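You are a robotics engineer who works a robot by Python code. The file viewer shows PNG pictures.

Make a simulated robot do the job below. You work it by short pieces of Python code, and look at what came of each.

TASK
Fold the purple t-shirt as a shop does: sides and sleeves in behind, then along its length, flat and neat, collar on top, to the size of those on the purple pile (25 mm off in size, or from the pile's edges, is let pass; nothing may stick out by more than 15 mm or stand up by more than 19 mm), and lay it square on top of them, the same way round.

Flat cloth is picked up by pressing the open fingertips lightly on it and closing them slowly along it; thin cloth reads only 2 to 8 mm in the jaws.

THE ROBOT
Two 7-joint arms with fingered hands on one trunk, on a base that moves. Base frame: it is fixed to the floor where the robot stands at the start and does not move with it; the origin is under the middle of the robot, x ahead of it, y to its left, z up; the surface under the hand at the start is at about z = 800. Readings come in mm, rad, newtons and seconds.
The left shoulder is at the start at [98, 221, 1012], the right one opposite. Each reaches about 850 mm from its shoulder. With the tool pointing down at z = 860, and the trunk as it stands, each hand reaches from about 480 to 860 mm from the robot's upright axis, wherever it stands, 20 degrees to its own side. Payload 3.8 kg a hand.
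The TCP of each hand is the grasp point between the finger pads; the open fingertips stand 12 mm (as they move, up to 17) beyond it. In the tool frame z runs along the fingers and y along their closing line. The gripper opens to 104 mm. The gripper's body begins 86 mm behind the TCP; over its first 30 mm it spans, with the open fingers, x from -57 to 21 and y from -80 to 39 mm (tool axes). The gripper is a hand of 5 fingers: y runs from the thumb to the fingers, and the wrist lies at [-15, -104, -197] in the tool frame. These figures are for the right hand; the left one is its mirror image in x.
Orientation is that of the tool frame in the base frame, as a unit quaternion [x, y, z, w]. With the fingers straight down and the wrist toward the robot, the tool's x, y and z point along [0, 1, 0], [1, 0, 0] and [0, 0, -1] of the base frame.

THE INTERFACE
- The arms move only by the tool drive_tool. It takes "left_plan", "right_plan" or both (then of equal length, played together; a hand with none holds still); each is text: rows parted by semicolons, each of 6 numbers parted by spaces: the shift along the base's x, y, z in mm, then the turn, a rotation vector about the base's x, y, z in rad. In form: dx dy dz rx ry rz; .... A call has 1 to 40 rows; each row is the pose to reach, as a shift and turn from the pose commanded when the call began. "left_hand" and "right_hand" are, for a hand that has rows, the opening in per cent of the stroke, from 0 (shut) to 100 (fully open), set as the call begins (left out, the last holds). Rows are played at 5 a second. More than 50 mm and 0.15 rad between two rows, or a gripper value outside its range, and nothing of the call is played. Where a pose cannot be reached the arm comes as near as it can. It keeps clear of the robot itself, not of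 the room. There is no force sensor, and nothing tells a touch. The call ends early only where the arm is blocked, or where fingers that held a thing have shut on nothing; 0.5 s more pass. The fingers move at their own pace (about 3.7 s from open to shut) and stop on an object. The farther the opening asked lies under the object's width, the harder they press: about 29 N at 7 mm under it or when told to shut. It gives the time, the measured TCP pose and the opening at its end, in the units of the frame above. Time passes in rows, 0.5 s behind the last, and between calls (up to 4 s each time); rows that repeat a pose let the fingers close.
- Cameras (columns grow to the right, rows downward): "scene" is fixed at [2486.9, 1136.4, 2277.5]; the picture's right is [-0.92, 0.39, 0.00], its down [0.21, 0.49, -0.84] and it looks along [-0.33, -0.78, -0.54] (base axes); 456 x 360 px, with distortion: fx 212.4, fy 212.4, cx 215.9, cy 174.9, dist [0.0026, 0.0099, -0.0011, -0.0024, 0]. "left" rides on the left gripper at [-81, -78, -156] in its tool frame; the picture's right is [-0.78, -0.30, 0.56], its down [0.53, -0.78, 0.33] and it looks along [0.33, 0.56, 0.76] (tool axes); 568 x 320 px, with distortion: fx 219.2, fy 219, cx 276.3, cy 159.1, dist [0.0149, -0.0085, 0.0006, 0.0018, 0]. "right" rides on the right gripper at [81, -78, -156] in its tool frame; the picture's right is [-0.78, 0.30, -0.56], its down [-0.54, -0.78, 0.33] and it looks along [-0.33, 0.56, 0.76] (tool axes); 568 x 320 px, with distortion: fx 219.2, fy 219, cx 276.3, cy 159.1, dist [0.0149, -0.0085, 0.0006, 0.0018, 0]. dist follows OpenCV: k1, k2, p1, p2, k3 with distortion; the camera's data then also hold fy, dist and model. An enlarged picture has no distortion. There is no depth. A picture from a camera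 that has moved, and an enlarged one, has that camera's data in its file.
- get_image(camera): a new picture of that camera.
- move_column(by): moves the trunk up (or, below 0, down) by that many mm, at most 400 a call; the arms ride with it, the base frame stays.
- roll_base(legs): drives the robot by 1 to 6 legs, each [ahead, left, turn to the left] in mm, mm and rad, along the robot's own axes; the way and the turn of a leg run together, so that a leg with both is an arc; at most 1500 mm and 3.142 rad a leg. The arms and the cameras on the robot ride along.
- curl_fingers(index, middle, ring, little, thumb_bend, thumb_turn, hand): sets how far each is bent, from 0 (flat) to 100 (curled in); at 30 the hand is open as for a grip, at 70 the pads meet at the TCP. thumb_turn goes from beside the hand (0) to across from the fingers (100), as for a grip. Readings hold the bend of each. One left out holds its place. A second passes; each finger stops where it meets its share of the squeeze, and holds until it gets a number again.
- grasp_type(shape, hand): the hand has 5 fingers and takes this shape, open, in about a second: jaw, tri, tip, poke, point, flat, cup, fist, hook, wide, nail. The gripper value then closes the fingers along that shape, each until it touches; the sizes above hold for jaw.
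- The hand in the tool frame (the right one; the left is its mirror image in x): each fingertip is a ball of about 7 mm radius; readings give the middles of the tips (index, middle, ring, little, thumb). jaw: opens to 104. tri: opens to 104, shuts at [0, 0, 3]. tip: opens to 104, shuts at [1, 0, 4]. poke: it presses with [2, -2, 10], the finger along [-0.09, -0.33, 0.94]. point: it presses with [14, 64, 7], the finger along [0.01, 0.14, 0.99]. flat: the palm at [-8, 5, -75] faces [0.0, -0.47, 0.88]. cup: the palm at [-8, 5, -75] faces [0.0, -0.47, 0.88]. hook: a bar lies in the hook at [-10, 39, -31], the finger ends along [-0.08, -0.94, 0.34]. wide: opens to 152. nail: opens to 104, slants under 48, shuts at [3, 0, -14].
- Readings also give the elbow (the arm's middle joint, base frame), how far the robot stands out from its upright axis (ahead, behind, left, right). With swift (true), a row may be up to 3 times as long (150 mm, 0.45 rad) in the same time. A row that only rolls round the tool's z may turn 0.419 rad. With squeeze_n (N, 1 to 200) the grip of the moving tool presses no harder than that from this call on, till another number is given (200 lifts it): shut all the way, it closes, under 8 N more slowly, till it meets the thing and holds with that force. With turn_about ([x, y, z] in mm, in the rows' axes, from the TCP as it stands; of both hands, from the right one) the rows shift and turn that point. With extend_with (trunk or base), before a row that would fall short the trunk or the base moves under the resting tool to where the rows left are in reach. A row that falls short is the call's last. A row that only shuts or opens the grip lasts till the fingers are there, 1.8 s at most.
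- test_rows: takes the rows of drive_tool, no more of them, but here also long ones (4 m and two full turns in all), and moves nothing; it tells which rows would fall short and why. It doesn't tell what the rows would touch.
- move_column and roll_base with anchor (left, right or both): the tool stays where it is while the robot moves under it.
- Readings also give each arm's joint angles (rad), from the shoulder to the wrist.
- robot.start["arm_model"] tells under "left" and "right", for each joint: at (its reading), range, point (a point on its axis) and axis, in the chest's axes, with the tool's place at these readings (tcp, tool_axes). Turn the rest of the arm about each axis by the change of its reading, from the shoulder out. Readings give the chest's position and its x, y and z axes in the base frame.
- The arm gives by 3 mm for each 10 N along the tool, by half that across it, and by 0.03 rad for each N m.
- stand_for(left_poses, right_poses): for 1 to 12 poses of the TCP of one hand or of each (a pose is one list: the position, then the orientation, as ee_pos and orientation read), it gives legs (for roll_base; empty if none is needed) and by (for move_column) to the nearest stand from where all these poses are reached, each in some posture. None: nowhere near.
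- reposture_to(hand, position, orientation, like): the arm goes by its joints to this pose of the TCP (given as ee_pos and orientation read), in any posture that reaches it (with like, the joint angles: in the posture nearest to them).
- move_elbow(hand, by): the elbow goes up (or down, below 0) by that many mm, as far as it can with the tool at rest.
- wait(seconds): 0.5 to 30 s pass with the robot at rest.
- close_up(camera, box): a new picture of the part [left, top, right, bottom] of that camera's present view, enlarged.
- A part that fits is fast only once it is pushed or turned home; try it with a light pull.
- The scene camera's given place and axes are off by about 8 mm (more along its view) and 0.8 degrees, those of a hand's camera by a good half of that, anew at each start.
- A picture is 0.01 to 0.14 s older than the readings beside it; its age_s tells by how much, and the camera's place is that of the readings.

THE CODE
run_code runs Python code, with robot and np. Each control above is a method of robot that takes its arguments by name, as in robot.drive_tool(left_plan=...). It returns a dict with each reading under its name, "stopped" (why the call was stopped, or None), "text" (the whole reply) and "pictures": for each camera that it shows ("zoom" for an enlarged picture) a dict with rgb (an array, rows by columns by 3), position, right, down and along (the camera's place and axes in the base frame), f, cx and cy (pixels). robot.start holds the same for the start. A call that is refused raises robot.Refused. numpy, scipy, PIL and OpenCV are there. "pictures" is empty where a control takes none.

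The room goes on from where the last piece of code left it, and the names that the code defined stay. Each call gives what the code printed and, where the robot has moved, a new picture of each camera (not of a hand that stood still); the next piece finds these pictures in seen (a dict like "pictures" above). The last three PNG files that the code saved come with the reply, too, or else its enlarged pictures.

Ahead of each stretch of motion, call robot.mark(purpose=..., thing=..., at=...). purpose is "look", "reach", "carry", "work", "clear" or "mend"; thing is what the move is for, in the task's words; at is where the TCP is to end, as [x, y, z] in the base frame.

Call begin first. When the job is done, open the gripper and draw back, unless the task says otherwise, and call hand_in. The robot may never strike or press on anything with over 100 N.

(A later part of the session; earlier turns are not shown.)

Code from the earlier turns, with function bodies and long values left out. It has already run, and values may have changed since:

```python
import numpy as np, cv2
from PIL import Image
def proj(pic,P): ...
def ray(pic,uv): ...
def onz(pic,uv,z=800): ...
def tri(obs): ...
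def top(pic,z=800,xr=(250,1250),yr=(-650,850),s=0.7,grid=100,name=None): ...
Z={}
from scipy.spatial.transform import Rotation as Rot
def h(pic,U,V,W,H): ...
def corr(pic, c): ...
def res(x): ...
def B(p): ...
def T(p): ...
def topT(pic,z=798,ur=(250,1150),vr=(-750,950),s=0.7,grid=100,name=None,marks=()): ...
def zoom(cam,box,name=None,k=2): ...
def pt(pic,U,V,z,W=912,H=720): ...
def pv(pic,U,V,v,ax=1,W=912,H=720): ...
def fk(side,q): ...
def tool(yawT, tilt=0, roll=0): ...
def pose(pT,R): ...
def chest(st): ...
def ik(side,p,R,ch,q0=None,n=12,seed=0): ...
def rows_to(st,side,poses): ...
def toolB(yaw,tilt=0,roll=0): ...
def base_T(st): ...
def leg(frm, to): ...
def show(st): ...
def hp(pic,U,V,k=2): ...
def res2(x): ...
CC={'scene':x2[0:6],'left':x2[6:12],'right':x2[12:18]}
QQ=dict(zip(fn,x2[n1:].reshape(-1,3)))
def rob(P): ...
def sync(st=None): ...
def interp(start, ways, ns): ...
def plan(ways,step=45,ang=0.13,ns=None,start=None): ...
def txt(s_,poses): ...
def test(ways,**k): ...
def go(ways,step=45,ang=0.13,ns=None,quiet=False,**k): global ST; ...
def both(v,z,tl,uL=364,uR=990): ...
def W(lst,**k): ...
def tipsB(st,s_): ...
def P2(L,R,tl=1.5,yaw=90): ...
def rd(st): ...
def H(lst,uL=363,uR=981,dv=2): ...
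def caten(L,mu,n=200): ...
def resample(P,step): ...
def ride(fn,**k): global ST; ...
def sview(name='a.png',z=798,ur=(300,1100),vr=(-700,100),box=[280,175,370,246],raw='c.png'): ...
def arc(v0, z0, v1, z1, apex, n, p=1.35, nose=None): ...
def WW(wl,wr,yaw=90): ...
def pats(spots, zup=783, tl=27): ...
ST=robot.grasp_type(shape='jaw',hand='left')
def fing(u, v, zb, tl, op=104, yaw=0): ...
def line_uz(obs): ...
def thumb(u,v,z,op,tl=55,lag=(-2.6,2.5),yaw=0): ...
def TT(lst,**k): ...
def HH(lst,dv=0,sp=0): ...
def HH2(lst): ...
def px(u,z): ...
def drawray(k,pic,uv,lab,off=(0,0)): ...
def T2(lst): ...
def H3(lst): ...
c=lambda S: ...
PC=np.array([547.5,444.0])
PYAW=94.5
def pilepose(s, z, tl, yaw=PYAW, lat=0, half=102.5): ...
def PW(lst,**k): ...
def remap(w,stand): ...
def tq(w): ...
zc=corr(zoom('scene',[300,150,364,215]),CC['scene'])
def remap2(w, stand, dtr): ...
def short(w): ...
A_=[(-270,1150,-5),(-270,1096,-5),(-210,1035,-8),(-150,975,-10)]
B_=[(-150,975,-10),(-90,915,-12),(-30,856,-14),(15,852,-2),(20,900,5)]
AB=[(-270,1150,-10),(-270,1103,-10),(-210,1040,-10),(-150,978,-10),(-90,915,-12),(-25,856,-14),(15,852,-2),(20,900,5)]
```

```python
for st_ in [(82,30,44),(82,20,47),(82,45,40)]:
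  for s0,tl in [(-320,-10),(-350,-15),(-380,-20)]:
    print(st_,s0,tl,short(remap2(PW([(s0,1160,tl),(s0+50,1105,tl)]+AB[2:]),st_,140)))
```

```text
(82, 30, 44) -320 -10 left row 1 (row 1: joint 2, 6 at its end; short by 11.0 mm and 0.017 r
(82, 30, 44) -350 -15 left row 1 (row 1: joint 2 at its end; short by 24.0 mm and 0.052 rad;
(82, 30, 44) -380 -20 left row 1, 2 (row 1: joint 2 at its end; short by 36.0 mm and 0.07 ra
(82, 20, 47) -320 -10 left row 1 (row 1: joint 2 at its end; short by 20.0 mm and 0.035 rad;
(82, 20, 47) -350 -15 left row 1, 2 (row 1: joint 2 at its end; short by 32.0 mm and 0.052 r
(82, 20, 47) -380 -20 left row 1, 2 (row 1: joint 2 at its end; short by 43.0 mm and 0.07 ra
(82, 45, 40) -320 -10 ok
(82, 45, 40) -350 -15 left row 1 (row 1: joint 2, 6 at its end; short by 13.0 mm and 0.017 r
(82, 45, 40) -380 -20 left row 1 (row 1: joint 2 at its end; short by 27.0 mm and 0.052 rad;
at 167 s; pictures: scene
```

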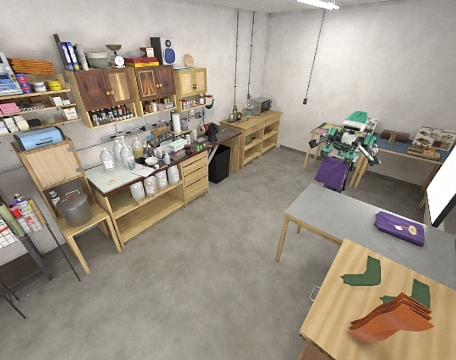

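```python
FIN=(82,45,40)
def pair(cu,cv,z,tl,yaw,half=102.5):
    a=np.radians(yaw);lf=np.array([-np.sin(a),np.cos(a)]);c0=np.array([cu,cv])
    return (*(c0+lf*half),z+2,tl,yaw),(*(c0-lf*half),z-3,tl,yaw)
def pairW(a,b,n,half=102.5):
    L=[pair(*(np.array(a)+(np.array(b)-np.array(a))*(i/n)),half=half) for i in range(1,n+1)]
    return WW([e[0] for e in L],[e[1] for e in L])
bu,bv,bh=base_T(ST)
ax=np.array([np.cos(np.radians(PYAW)),np.sin(np.radians(PYAW))])
tgt=PC+ax*(-320)-np.array(FIN[:2]);dl=np.radians(bh-FIN[2]);tgt=np.array([[np.cos(dl),-np.sin(dl)],[np.sin(dl),np.cos(dl)]])@tgt+[bu,bv]
a0=(400,-419.5,1190,0,0);a1=(tgt[0]+25,tgt[1],1300,-10,PYAW+bh-FIN[2]);print(a1)
w=pairW(a0,a1,14,half=102)
r=test(w)
if 'every row' in r['text']:
    robot.mark(purpose='carry',thing='purple t-shirt',at=list(map(float,B([*pilepose(-25,856,-14)[0][:3]]))))
    go(w,ns=[1]*14,quiet=True);rd(ST);show(ST)
    zoom('scene',[280,130,380,220],'c.png');
```

```text
(np.float64(283.5203600404037), np.float64(-699.6787328412906), 1300, -10, np.float64(53.67774849792916))
left hand would fall short: row 14 (row 14: joint 2, 6 at its end (1 is at the shoulder); short by 18.0 mm and 0.035 rad; no clear posture reaches the last pose from here; it does with the base 0.0 mm ahead and -100.0 to the left; with extend_with the robot looks for a place from which the rows are in reach)
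at 167 s; pictures: scene
```

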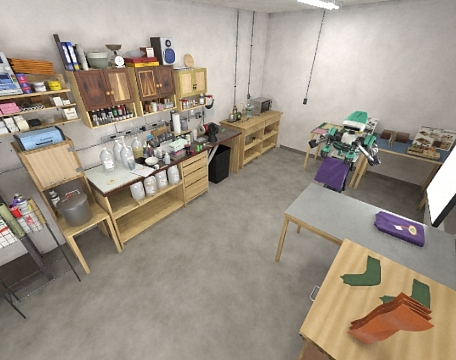

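```python
a1=(tgt[0]-10,tgt[1]+15,1295,-10,PYAW+bh-FIN[2])
w=pairW(a0,a1,14,half=102)
r=test(w)
if 'every row' in r['text']:
    robot.mark(purpose='carry',thing='purple t-shirt',at=list(map(float,B([*pilepose(-25,856,-14)[0][:3]]))))
    go(w,ns=[1]*14,quiet=True);rd(ST);show(ST)
    zoom('scene',[280,130,380,220],'c.png');
```

```text
every row is in reach
left [ 160.5 -624.9 1300.1] lag [-5.8 -0.7  3.1] w 0.0 rot [-0.004  0.011 -0.007] tipz [1288.8 1288.6 1291.9 1297.  1292.8] [70.0, 71.0, 72.0, 46.0, 64.0, 100.0]
right [ 327.3 -745.6 1295.3] lag [-3.4 -0.5  3.3] w 0.0 rot [ 0.     0.002 -0.005] tipz [1281.9 1285.4 1288.1 1299.5 1287.7] [67.0, 72.0, 72.0, 72.0, 69.0, 100.0]
stopped: None t 170.9 base [-165.  -439.5   -0.8] trunk [-338.0, 118.0] chest [-186. -440. 1268.] out [570.0, 360.0, 360.0, 500.0]
left T [ 160.5 -624.9 1300.1] w 0.0 q [2.402, -0.37, -1.607, 0.997, 2.014, -2.009, 2.243] elb [  39. -355. 1452.]
right T [ 327.3 -745.6 1295.3] w 0.0 q [1.635, 0.853, -0.824, 1.302, 1.607, -1.897, -0.435] elb [  58. -869. 1292.]
at 171 s; pictures: scene, right, left, c.png
```

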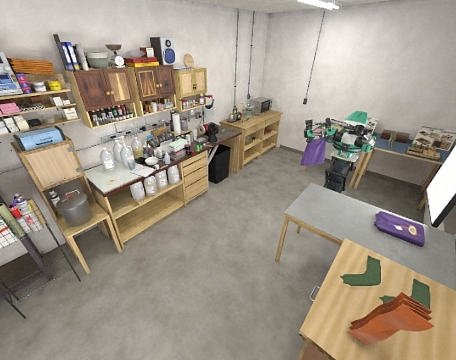

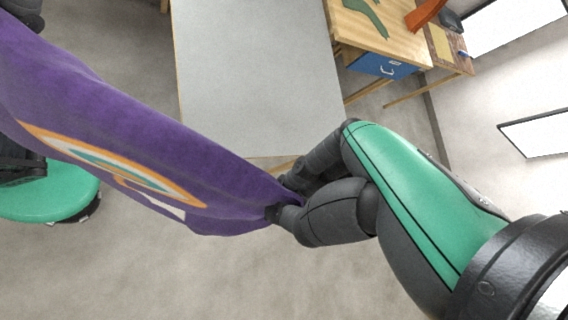

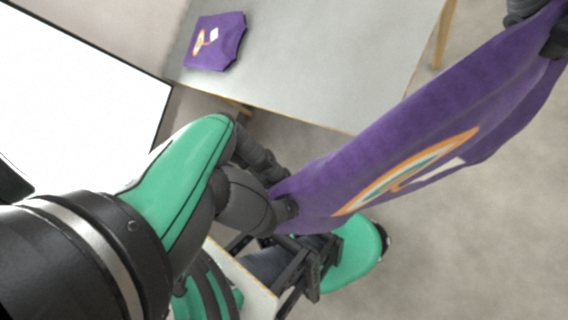

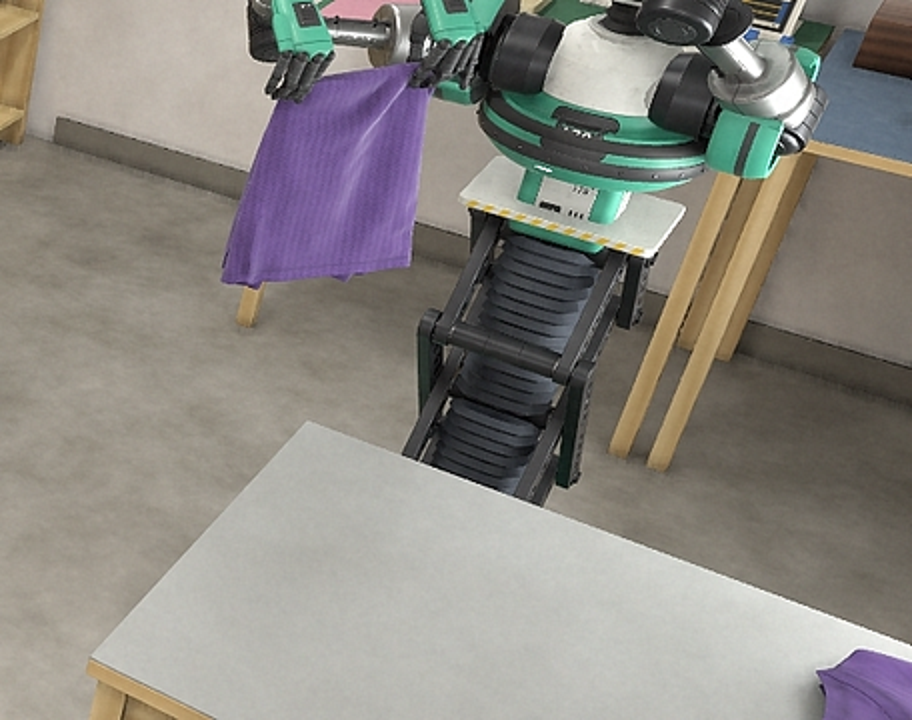

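```python
for st_ in [(82,45,40),(83,30,40),(88,30,41)]:
    print(st_,'first',short(remap2(PW([(-300,1160,-10),(-262,1105,-10),(-210,1040,-10),(-170,998,-10)]),st_,0)))
    for d in (120,160): print('   second',d,short(remap2(PW([(-170,998,-10)]+AB[4:]),st_,d)))
PRE=(FIN[0]-ax[0]*150+3,FIN[1]-ax[1]*150-8,40.5)
Lg=leg(base_T(ST),PRE);print(PRE,Lg)
# where the packet and the trunk go on that arc
bu,bv,bh=base_T(ST);rel=Rot.from_euler('z',-np.radians(bh)).apply(T((np.array(ST['left_ee_pos'])+ST['right_ee_pos'])/2)-[bu,bv,0])
p=np.array([bu,bv]);a=np.radians(bh)
for i in range(1,101):
    a+=Lg[2]/100;p=p+np.array([[np.cos(a),-np.sin(a)],[np.sin(a),np.cos(a)]])@np.array(Lg[:2])/100
    if i%20==0: print(p.round(0),round(np.degrees(a)),(p+Rot.from_euler('z',a).apply(rel)[:2]).round(0),'leg dist',round(np.linalg.norm(p-[390,-575])))
```

```text
(82, 45, 40) first ok
   second 120 ok
   second 160 ok
(83, 30, 40) first ok
   second 120 right row 3, 4 (row 3: the arm is stretched; short by 18.0 mm and 0.0 
   second 160 ok
(88, 30, 41) first ok
   second 120 right row 3, 4 (row 3: the arm is stretched; short by 6.0 mm and 0.0 r
   second 160 ok
(np.float64(96.76886435917673), np.float64(-112.53760005996921), 40.5) [365.08288709851524, 223.51313082152882, 0.7212093430483086]
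[ -95. -390.] 7 [ 345. -575.] leg dist 519
[ -33. -332.] 16 [ 429. -451.] leg dist 488
[  21. -265.] 24 [ 495. -317.] leg dist 482
[  64. -191.] 32 [ 540. -174.] leg dist 504
[  96. -112.] 41 [565. -26.] leg dist 549
at 173 s; pictures: scene
```

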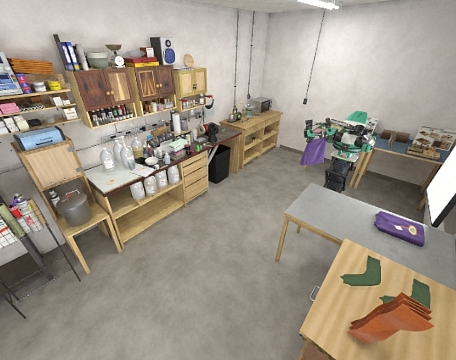

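```python
zc=corr(zoom('scene',[280,130,380,220],'c.png'),CC['scene'])
bx,by,bh=ST['robot x, y, heading']
for z in (650,700,750,800,850): print(z,[rob(onz(zc,hp(0,*p),z)) for p in [(428,318),(586,372),(438,330),(560,368)]])
for z in (950,1000,1050): print('plate',z,[rob(onz(zc,hp(0,*p),z)) for p in [(460,200),(652,253)]])
```

```text
650 [array([-218., -192.,  650.]), array([-212.,   79.,  650.]), array([-186., -163.,  650.]), array([-196.,   41.,  650.])]
700 [array([-122., -172.,  700.]), array([-117.,   91.,  700.]), array([ -91., -144.,  700.]), array([-101.,   54.,  700.])]
750 [array([ -26., -152.,  750.]), array([-21., 102., 750.]), array([   4., -125.,  750.]), array([ -6.,  67., 750.])]
800 [array([  69., -132.,  800.]), array([ 74., 114., 800.]), array([  98., -105.,  800.]), array([ 89.,  80., 800.])]
850 [array([ 165., -111.,  850.]), array([170., 126., 850.]), array([193., -86., 850.]), array([184.,  93., 850.])]
plate 950 [array([ -86., -172.,  950.]), array([-96., 121., 950.])]
plate 1000 [array([  26., -148., 1000.]), array([  17.,  134., 1000.])]
plate 1050 [array([ 139., -124., 1050.]), array([ 130.,  147., 1050.])]
at 173 s; pictures: c.png
```

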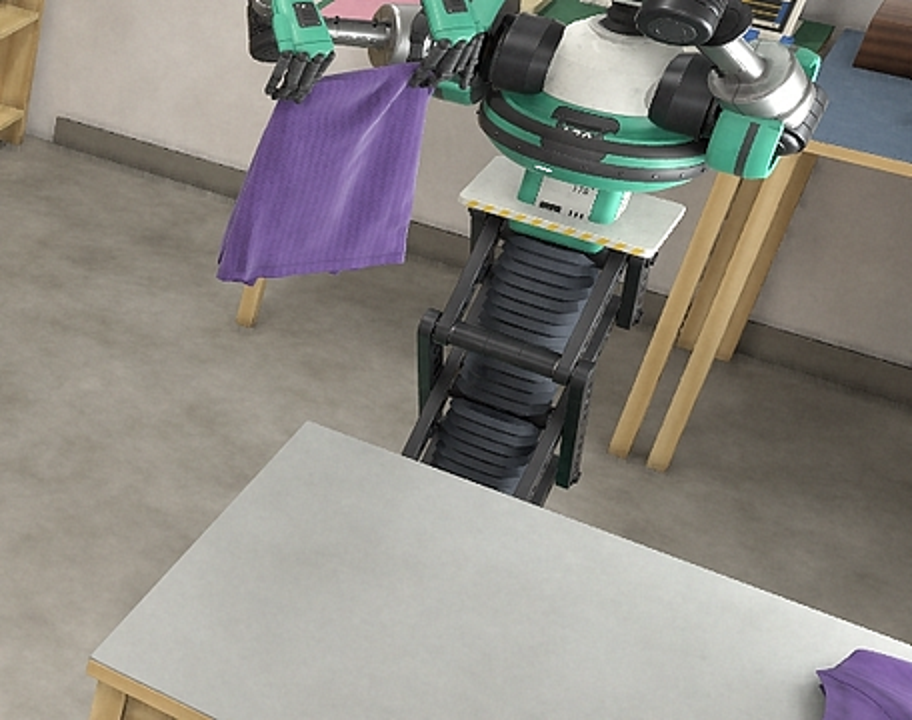

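```python
PRE=(92,-112,40.5);Lg=leg(base_T(ST),PRE)
ride(robot.roll_base,legs=[Lg]);rd(ST)
Z['l23']=zoom('left',[200,0,568,260],'a.png');Z['r23']=zoom('right',[0,0,360,260],'b.png');Z['s23']=zoom('scene',[340,150,450,260],'c.png')
```

```text
stopped: None t 176.8 base [  91.3 -109.9   40.5] trunk [-339.0, 118.0] chest [  76. -122. 1268.] out [570.0, 390.0, 340.0, 500.0]
left T [ 458.4  -32.5 1300.7] w 0.0 q [2.405, -0.37, -1.606, 0.997, 2.011, -2.007, 2.244] elb [ 188.   90. 1453.]
right T [ 662.8  -14.  1295. ] w 0.0 q [1.634, 0.855, -0.822, 1.306, 1.607, -1.897, -0.433] elb [ 540. -286. 1292.]
[]
left [ 458.4  -32.5 1300.7] lag [-3.9 -4.4  3.1] w 0.0 rot [-0.01   0.006 -0.007] tipz [1289.4 1287.7 1292.4 1297.5 1293.5] [71.0, 71.0, 72.0, 46.0, 64.0, 100.0]
right [ 662.8  -14.  1295. ] lag [-2.2 -2.6  3.3] w 0.0 rot [-0.001  0.002 -0.005] tipz [1281.6 1285.1 1287.7 1299.1 1286.7] [66.0, 73.0, 72.0, 72.0, 69.0, 100.0]
at 177 s; pictures: scene, right, left, a.png, b.png, c.png
```

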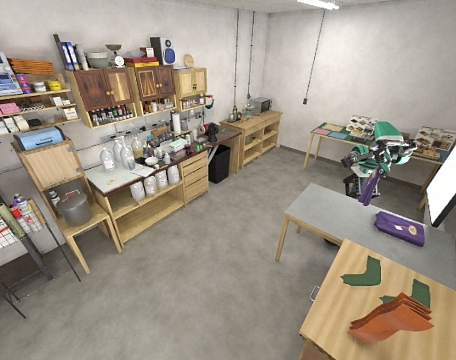

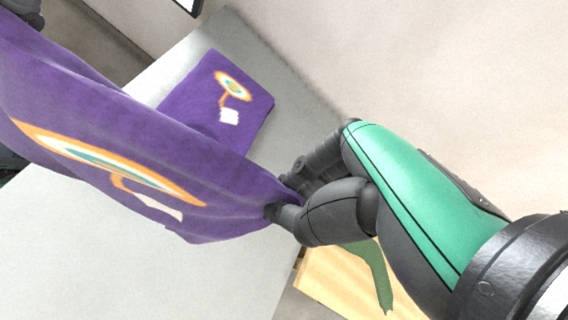

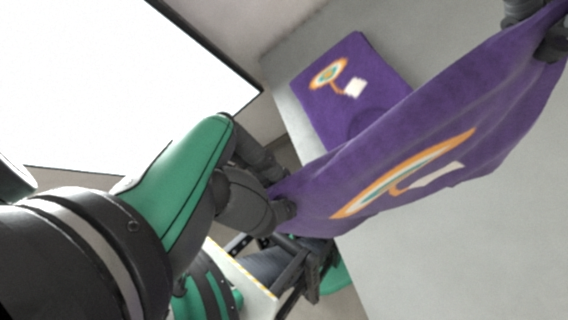

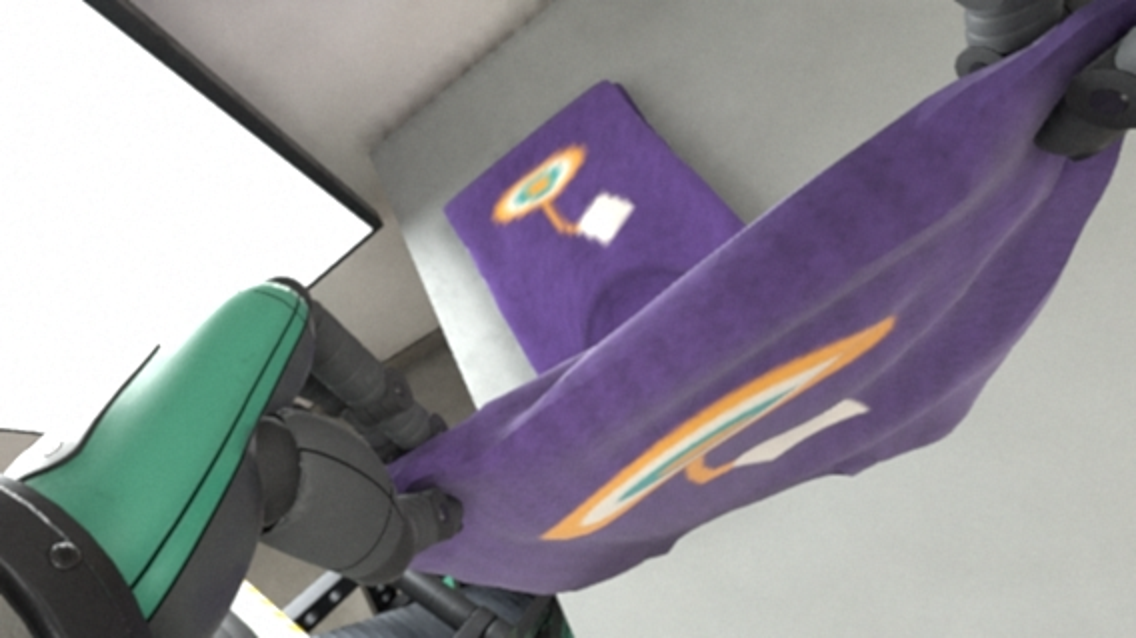

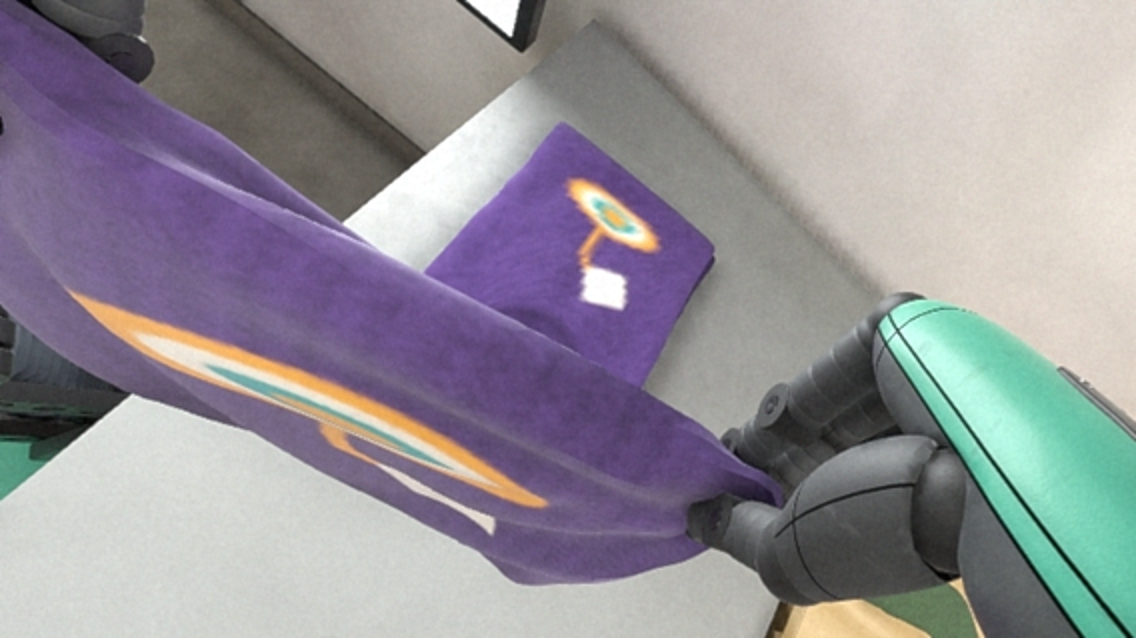

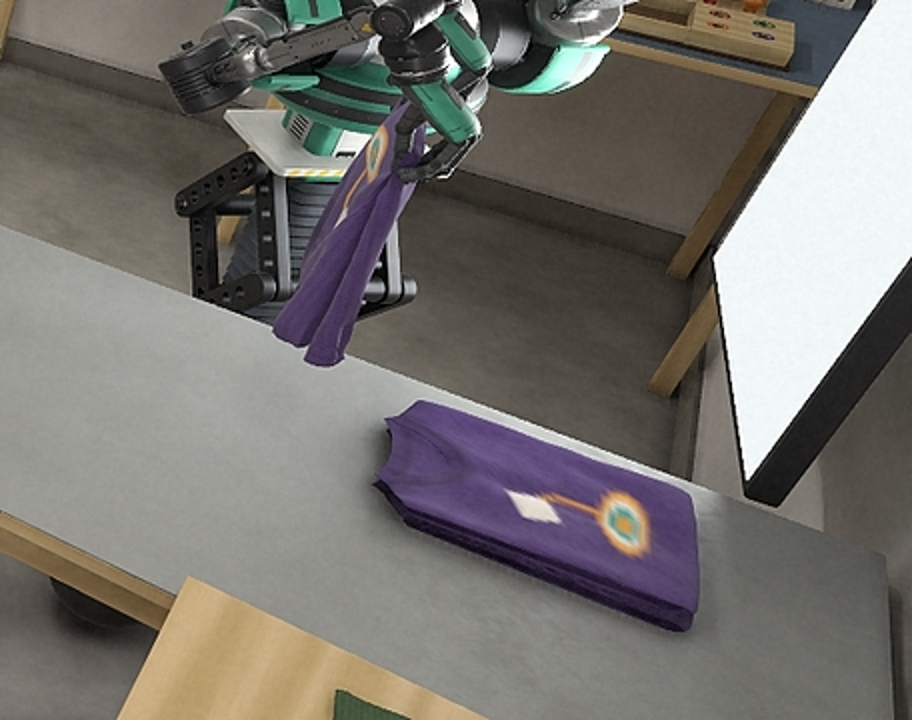

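```python
PM=[T(QQ[k]) for k in ('pcF','pcN','psF','psN','pfF','pfN','pe','pd')]
a=topT(corr(Z['l23'],CC['left']),z=832,ur=(350,780),vr=(50,520),s=1.25,grid=50,marks=PM)
b=topT(corr(Z['r23'],CC['right']),z=827,ur=(350,780),vr=(50,520),s=1.25,grid=50,marks=PM)
Image.fromarray(np.hstack([a,b])).save('a.png')
zoom('scene',[360,165,404,210],'b.png');
```

```text
at 179 s; pictures: a.png, b.png
```

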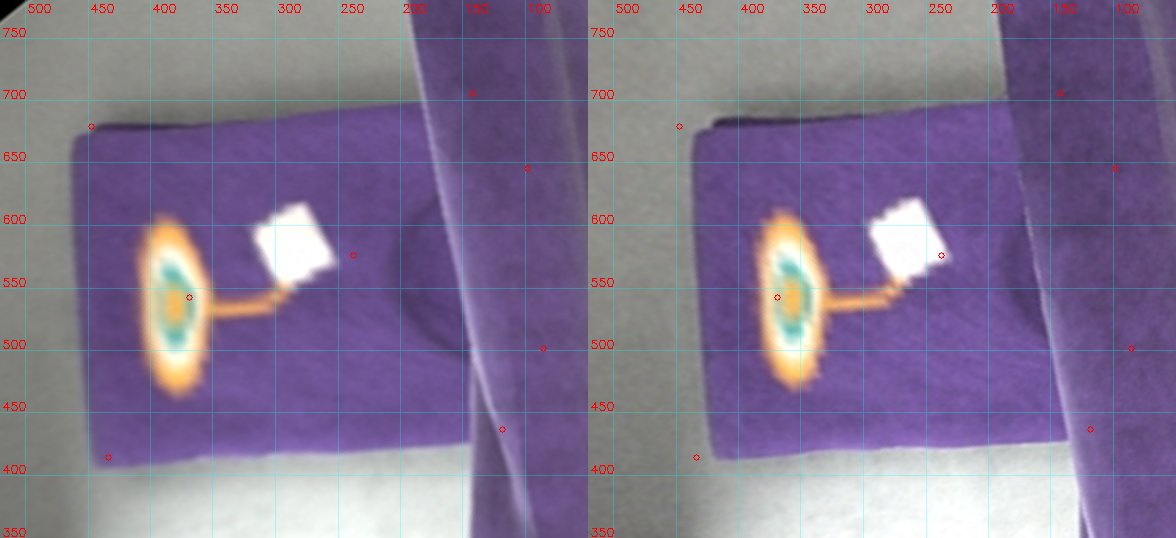

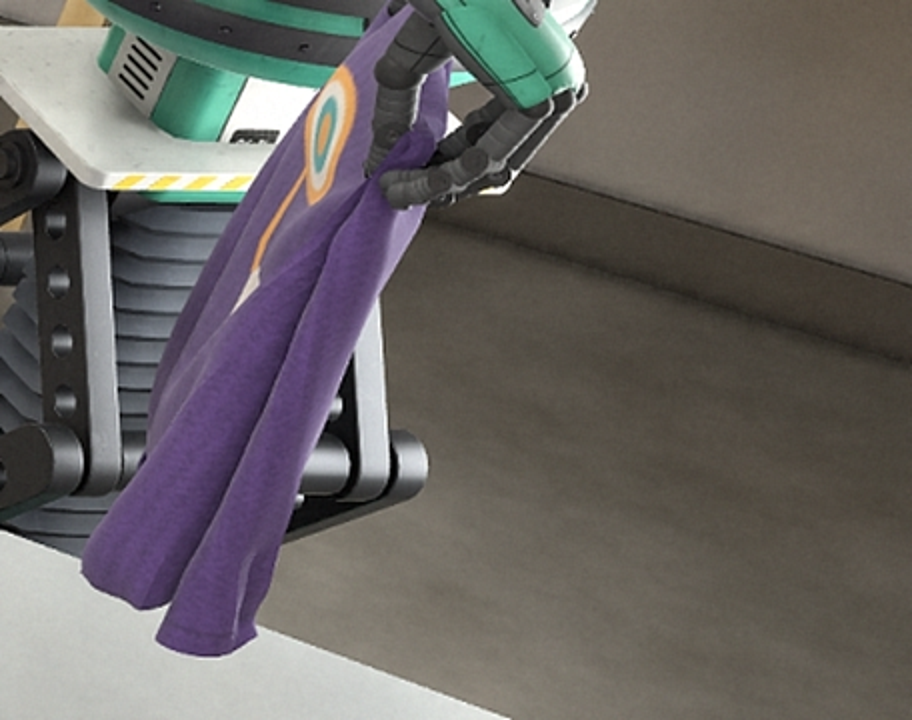

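```python
robot.mark(purpose='carry',thing='purple t-shirt',at=list(map(float,B([*pilepose(-25,856,-14)[0][:3]]))))
w=PW([(-458,1210,-10),(-452,1150,-10),(-440,1125,-10),(-412,1103,-10)],lat=-1,half=102)
r=test(w)
if 'every row' in r['text']:
    go(w,step=[28,22,14,12],quiet=True);rd(ST);show(ST)
    zoom('scene',[360,175,430,245],'c.png');
```

```text
every row is in reach
left [ 474.3   19.6 1107.9] lag [-4.8 -5.7  2.9] w 0.0 rot [-0.005  0.004 -0.011] tipz [1096.6 1094.9 1099.6 1104.9 1100.7] [71.0, 71.0, 72.0, 46.0, 64.0, 100.0]
right [ 679.   38. 1104.] lag [-3.5 -3.4  4. ] w 0.0 rot [-0.003 -0.    -0.005] tipz [1090.5 1094.1 1096.8 1108.3 1095.7] [66.0, 73.0, 72.0, 72.0, 69.0, 100.0]
stopped: None t 182.6 base [  91.2 -110.    40.5] trunk [-339.0, 118.0] chest [  75. -123. 1268.] out [620.0, 390.0, 340.0, 510.0]
left T [ 474.3   19.6 1107.9] w 0.0 q [1.918, -0.22, -1.691, 1.36, 1.616, -1.822, 2.45] elb [ 223.  175. 1349.]
right T [ 679.   38. 1104.] w 0.0 q [1.25, 0.876, -0.887, 1.414, 1.497, -1.511, -0.497] elb [ 536. -295. 1213.]
at 183 s; pictures: scene, right, left, c.png
```

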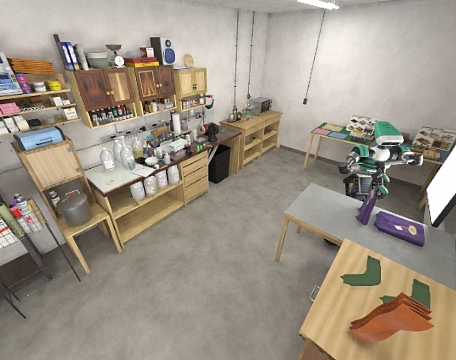

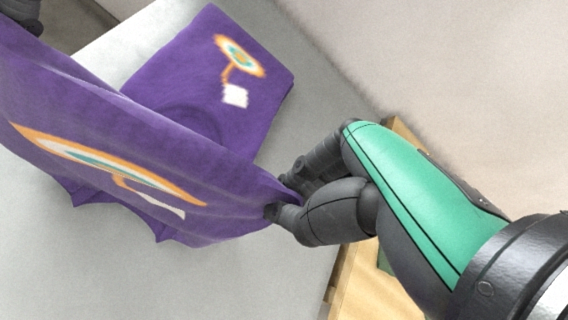

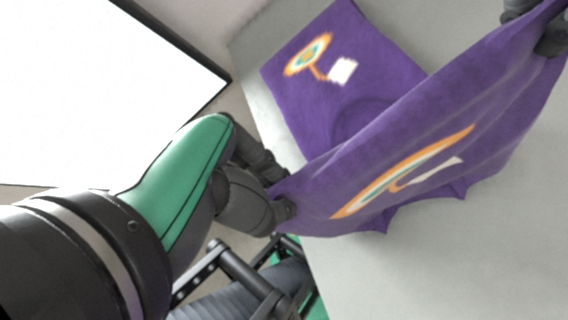

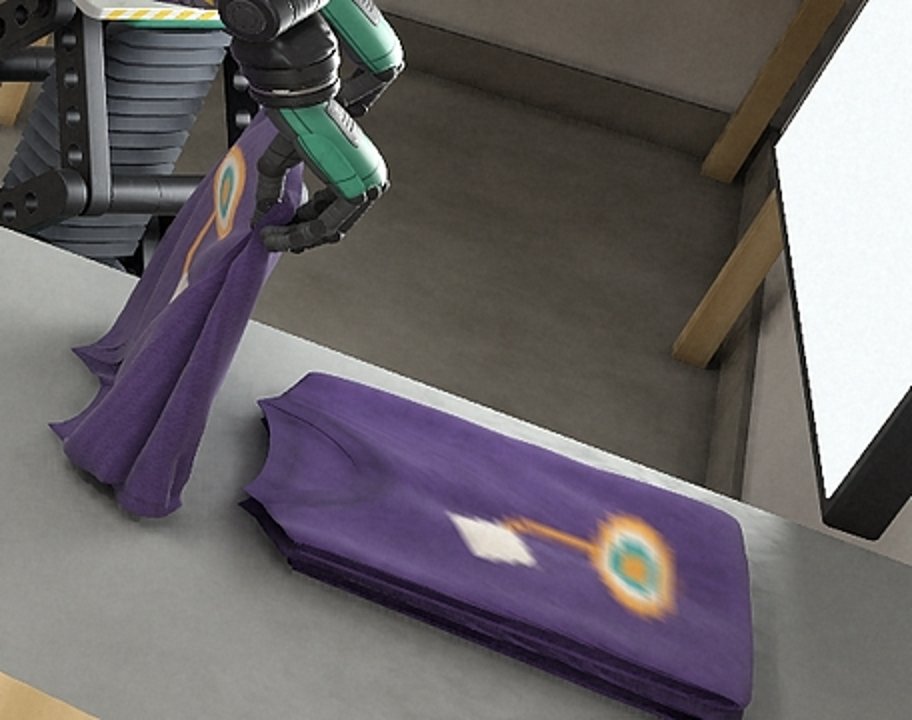

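```python
zc=corr(zoom('scene',[360,175,430,245],'a.png'),CC['scene'])
for z in (797,805,815): print(z,[pt(zc,*p,z) for p in [(150,518),(95,480),(49,425),(72,349),(293,568)]])
bu,bv,bh=base_T(ST)
Lg=leg((bu,bv,bh),(bu+ax[0]*150+2,bv+ax[1]*150,bh));print(Lg)
ride(robot.roll_base,legs=[Lg]);rd(ST)
zoom('scene',[360,175,430,245],'c.png');
```

```text
797 [array([718.,  44., 797.]), array([697.,  -5., 797.]), array([643., -56., 797.]), array([507., -67., 797.]), array([702., 153., 797.])]
805 [array([728.,  44., 805.]), array([708.,  -5., 805.]), array([655., -56., 805.]), array([519., -67., 805.]), array([713., 152., 805.])]
815 [array([742.,  43., 815.]), array([721.,  -5., 815.]), array([669., -55., 815.]), array([534., -67., 815.]), array([727., 150., 815.])]
[89.78349298665562, 119.98270262699727, 0.0]
stopped: None t 185.4 base [78.6 38.7 40.5] trunk [-339.0, 117.0] chest [  64.   30. 1268.] out [620.0, 340.0, 330.0, 510.0]
left T [ 464.   172.6 1107.8] w 0.0 q [1.918, -0.218, -1.691, 1.36, 1.616, -1.822, 2.45] elb [ 213.  326. 1348.]
right T [ 668.8  191.5 1103. ] w 0.0 q [1.25, 0.874, -0.887, 1.41, 1.496, -1.51, -0.499] elb [ 525. -144. 1213.]
[]
left [ 464.   172.6 1107.8] lag [-4.8 -5.7  2.9] w 0.0 rot [-0.005  0.004 -0.011] tipz [1096.5 1094.8 1099.5 1104.6 1100.6] [71.0, 71.0, 72.0, 46.0, 64.0, 100.0]
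right [ 668.8  191.5 1103. ] lag [-3.5 -3.4  4. ] w 0.0 rot [-0.003 -0.    -0.005] tipz [1089.5 1093.1 1095.8 1107.3 1094.7] [66.0, 73.0, 72.0, 72.0, 69.0, 100.0]
at 185 s; pictures: scene, right, left, a.png, c.png
```

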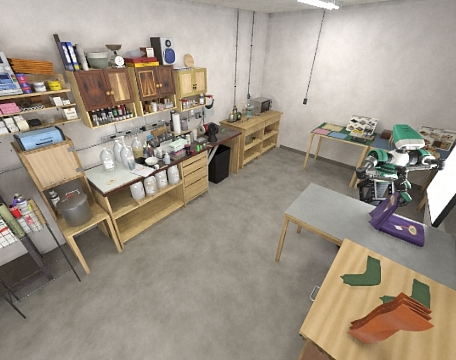

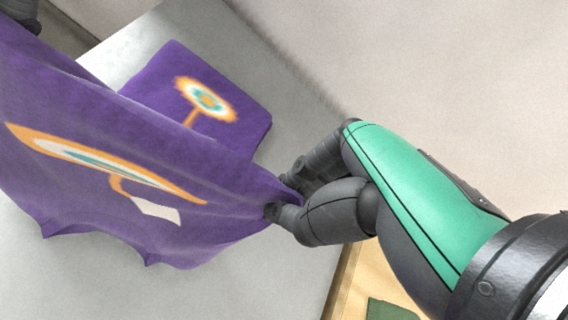

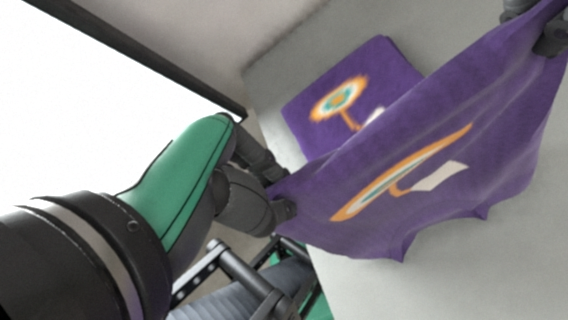

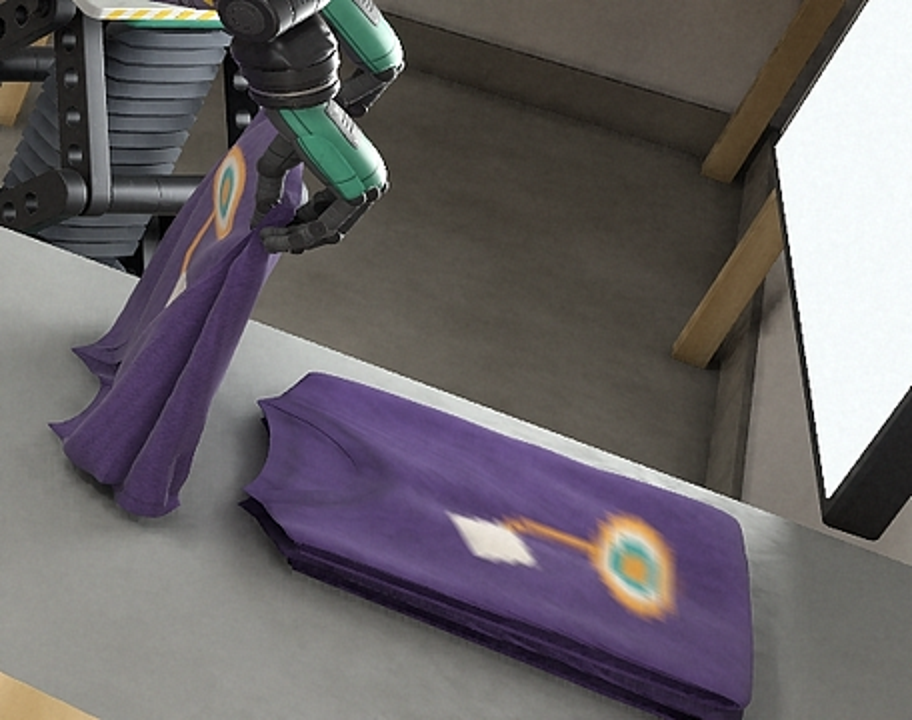

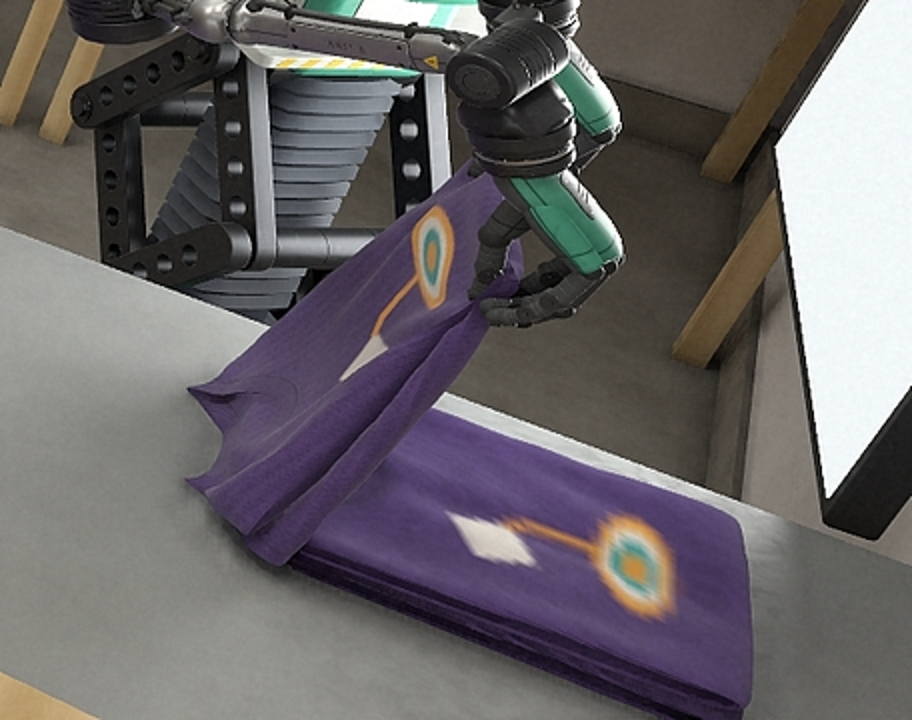

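```python
w=PW([(-225,1075,-11),(-190,1042,-13),(-160,1010,-15)],lat=-1,half=102)
r=test(w)
if 'every row' in r['text']:
    go(w,step=18,quiet=True);rd(ST);show(ST)
    zoom('scene',[360,175,430,245],'c.png');
```

```text
every row is in reach
left [ 454.6  269.9 1015.3] lag [-4.8 -6.7  3.3] w 0.0 rot [ 0.     0.008 -0.014] tipz [1004.  1002.2 1007.2 1009.1 1009.3] [71.0, 71.0, 72.0, 46.0, 64.0, 100.0]
right [ 659.2  287.3 1011.4] lag [-3.5 -5.3  4.4] w 0.0 rot [-0.    -0.005 -0.005] tipz [ 997.5 1001.9 1004.4 1015.6 1003.9] [66.0, 73.0, 72.0, 72.0, 69.0, 100.0]
stopped: None t 188.7 base [78.7 38.2 40.5] trunk [-339.0, 117.0] chest [  65.   28. 1268.] out [680.0, 340.0, 330.0, 430.0]
left T [ 454.6  269.9 1015.3] w 0.0 q [1.693, 0.072, -1.756, 1.501, 1.396, -1.674, 2.347] elb [ 178.  406. 1286.]
right T [ 659.2  287.3 1011.4] w 0.0 q [1.257, 0.534, -1.023, 1.075, 1.312, -1.389, -0.517] elb [ 514.  -46. 1190.]
at 189 s; pictures: scene, right, left, c.png
```

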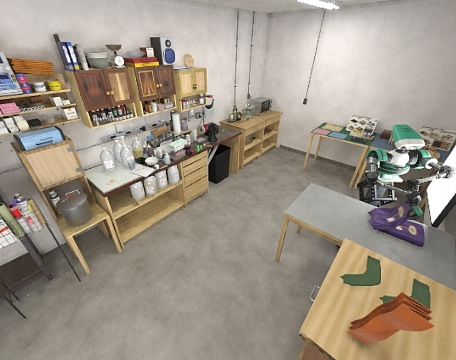

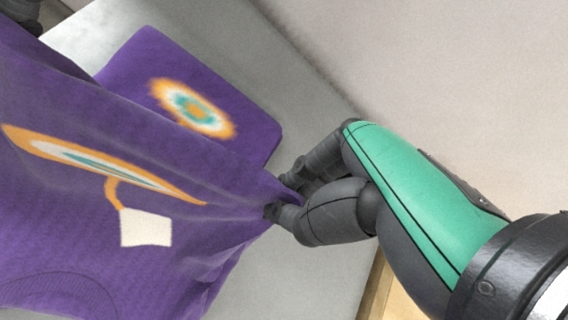

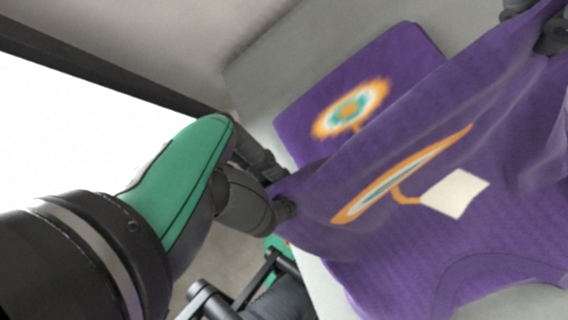

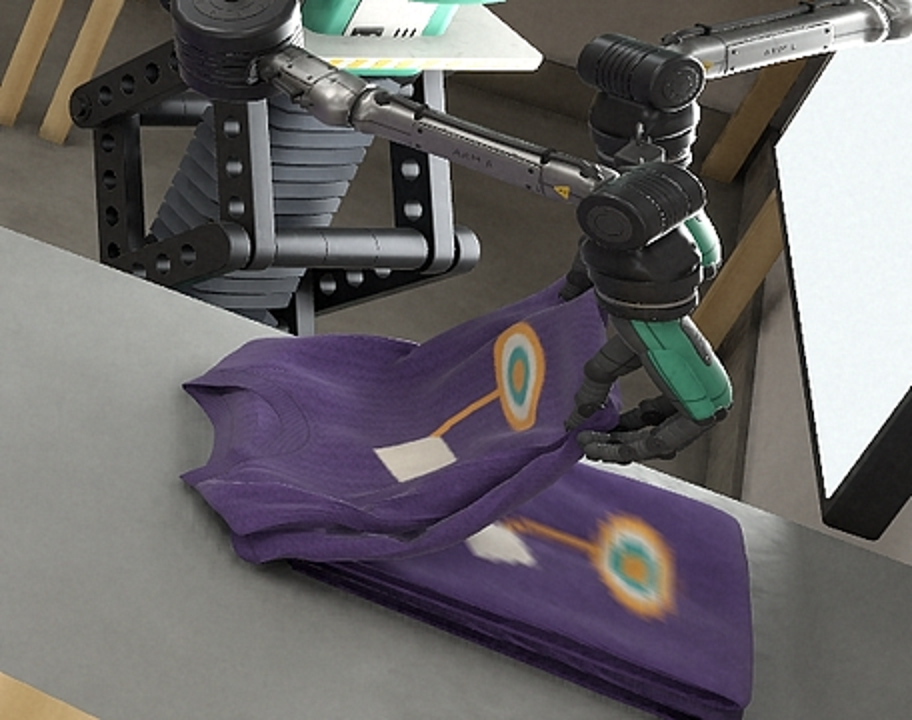

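```python
show(ST)
print(ST.keys())
```

```text
stopped: None t 188.7 base [78.7 38.2 40.5] trunk [-339.0, 117.0] chest [  65.   28. 1268.] out [680.0, 340.0, 330.0, 430.0]
left T [ 454.6  269.9 1015.3] w 0.0 q [1.693, 0.072, -1.756, 1.501, 1.396, -1.674, 2.347] elb [ 178.  406. 1286.]
right T [ 659.2  287.3 1011.4] w 0.0 q [1.257, 0.534, -1.023, 1.075, 1.312, -1.389, -0.517] elb [ 514.  -46. 1190.]
dict_keys(['stopped', 'text', 't', 'left_ee_pos', 'left_orientation', 'left_width', 'left_shape', 'left_bend', 'left_fingertips', 'left_joint angles', 'left_elbow', 'right_ee_pos', 'right_orientation', 'right_width', 'right_shape', 'right_bend', 'right_fingertips', 'right_joint angles', 'right_elbow', "left joints allow a turn about the tool's z of", "right joints allow a turn about the tool's z of", 'trunk travel left (down, up)', 'robot x, y, heading', 'stands out', 'chest position', 'chest axes', 'pictures'])
at 189 s; pictures: none, as the robot has not moved
```

```python
p=zoom('scene',[330,140,456,260],'a.png',k=2)
for c in ('left','right'):
    q=robot.get_image(camera=c)['pictures'][c]
    Image.fromarray(q['rgb']).resize((1136,640),Image.BICUBIC).save(c+'.png')
```

```text
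at 189 s; pictures: a.png, left.png, right.png
```

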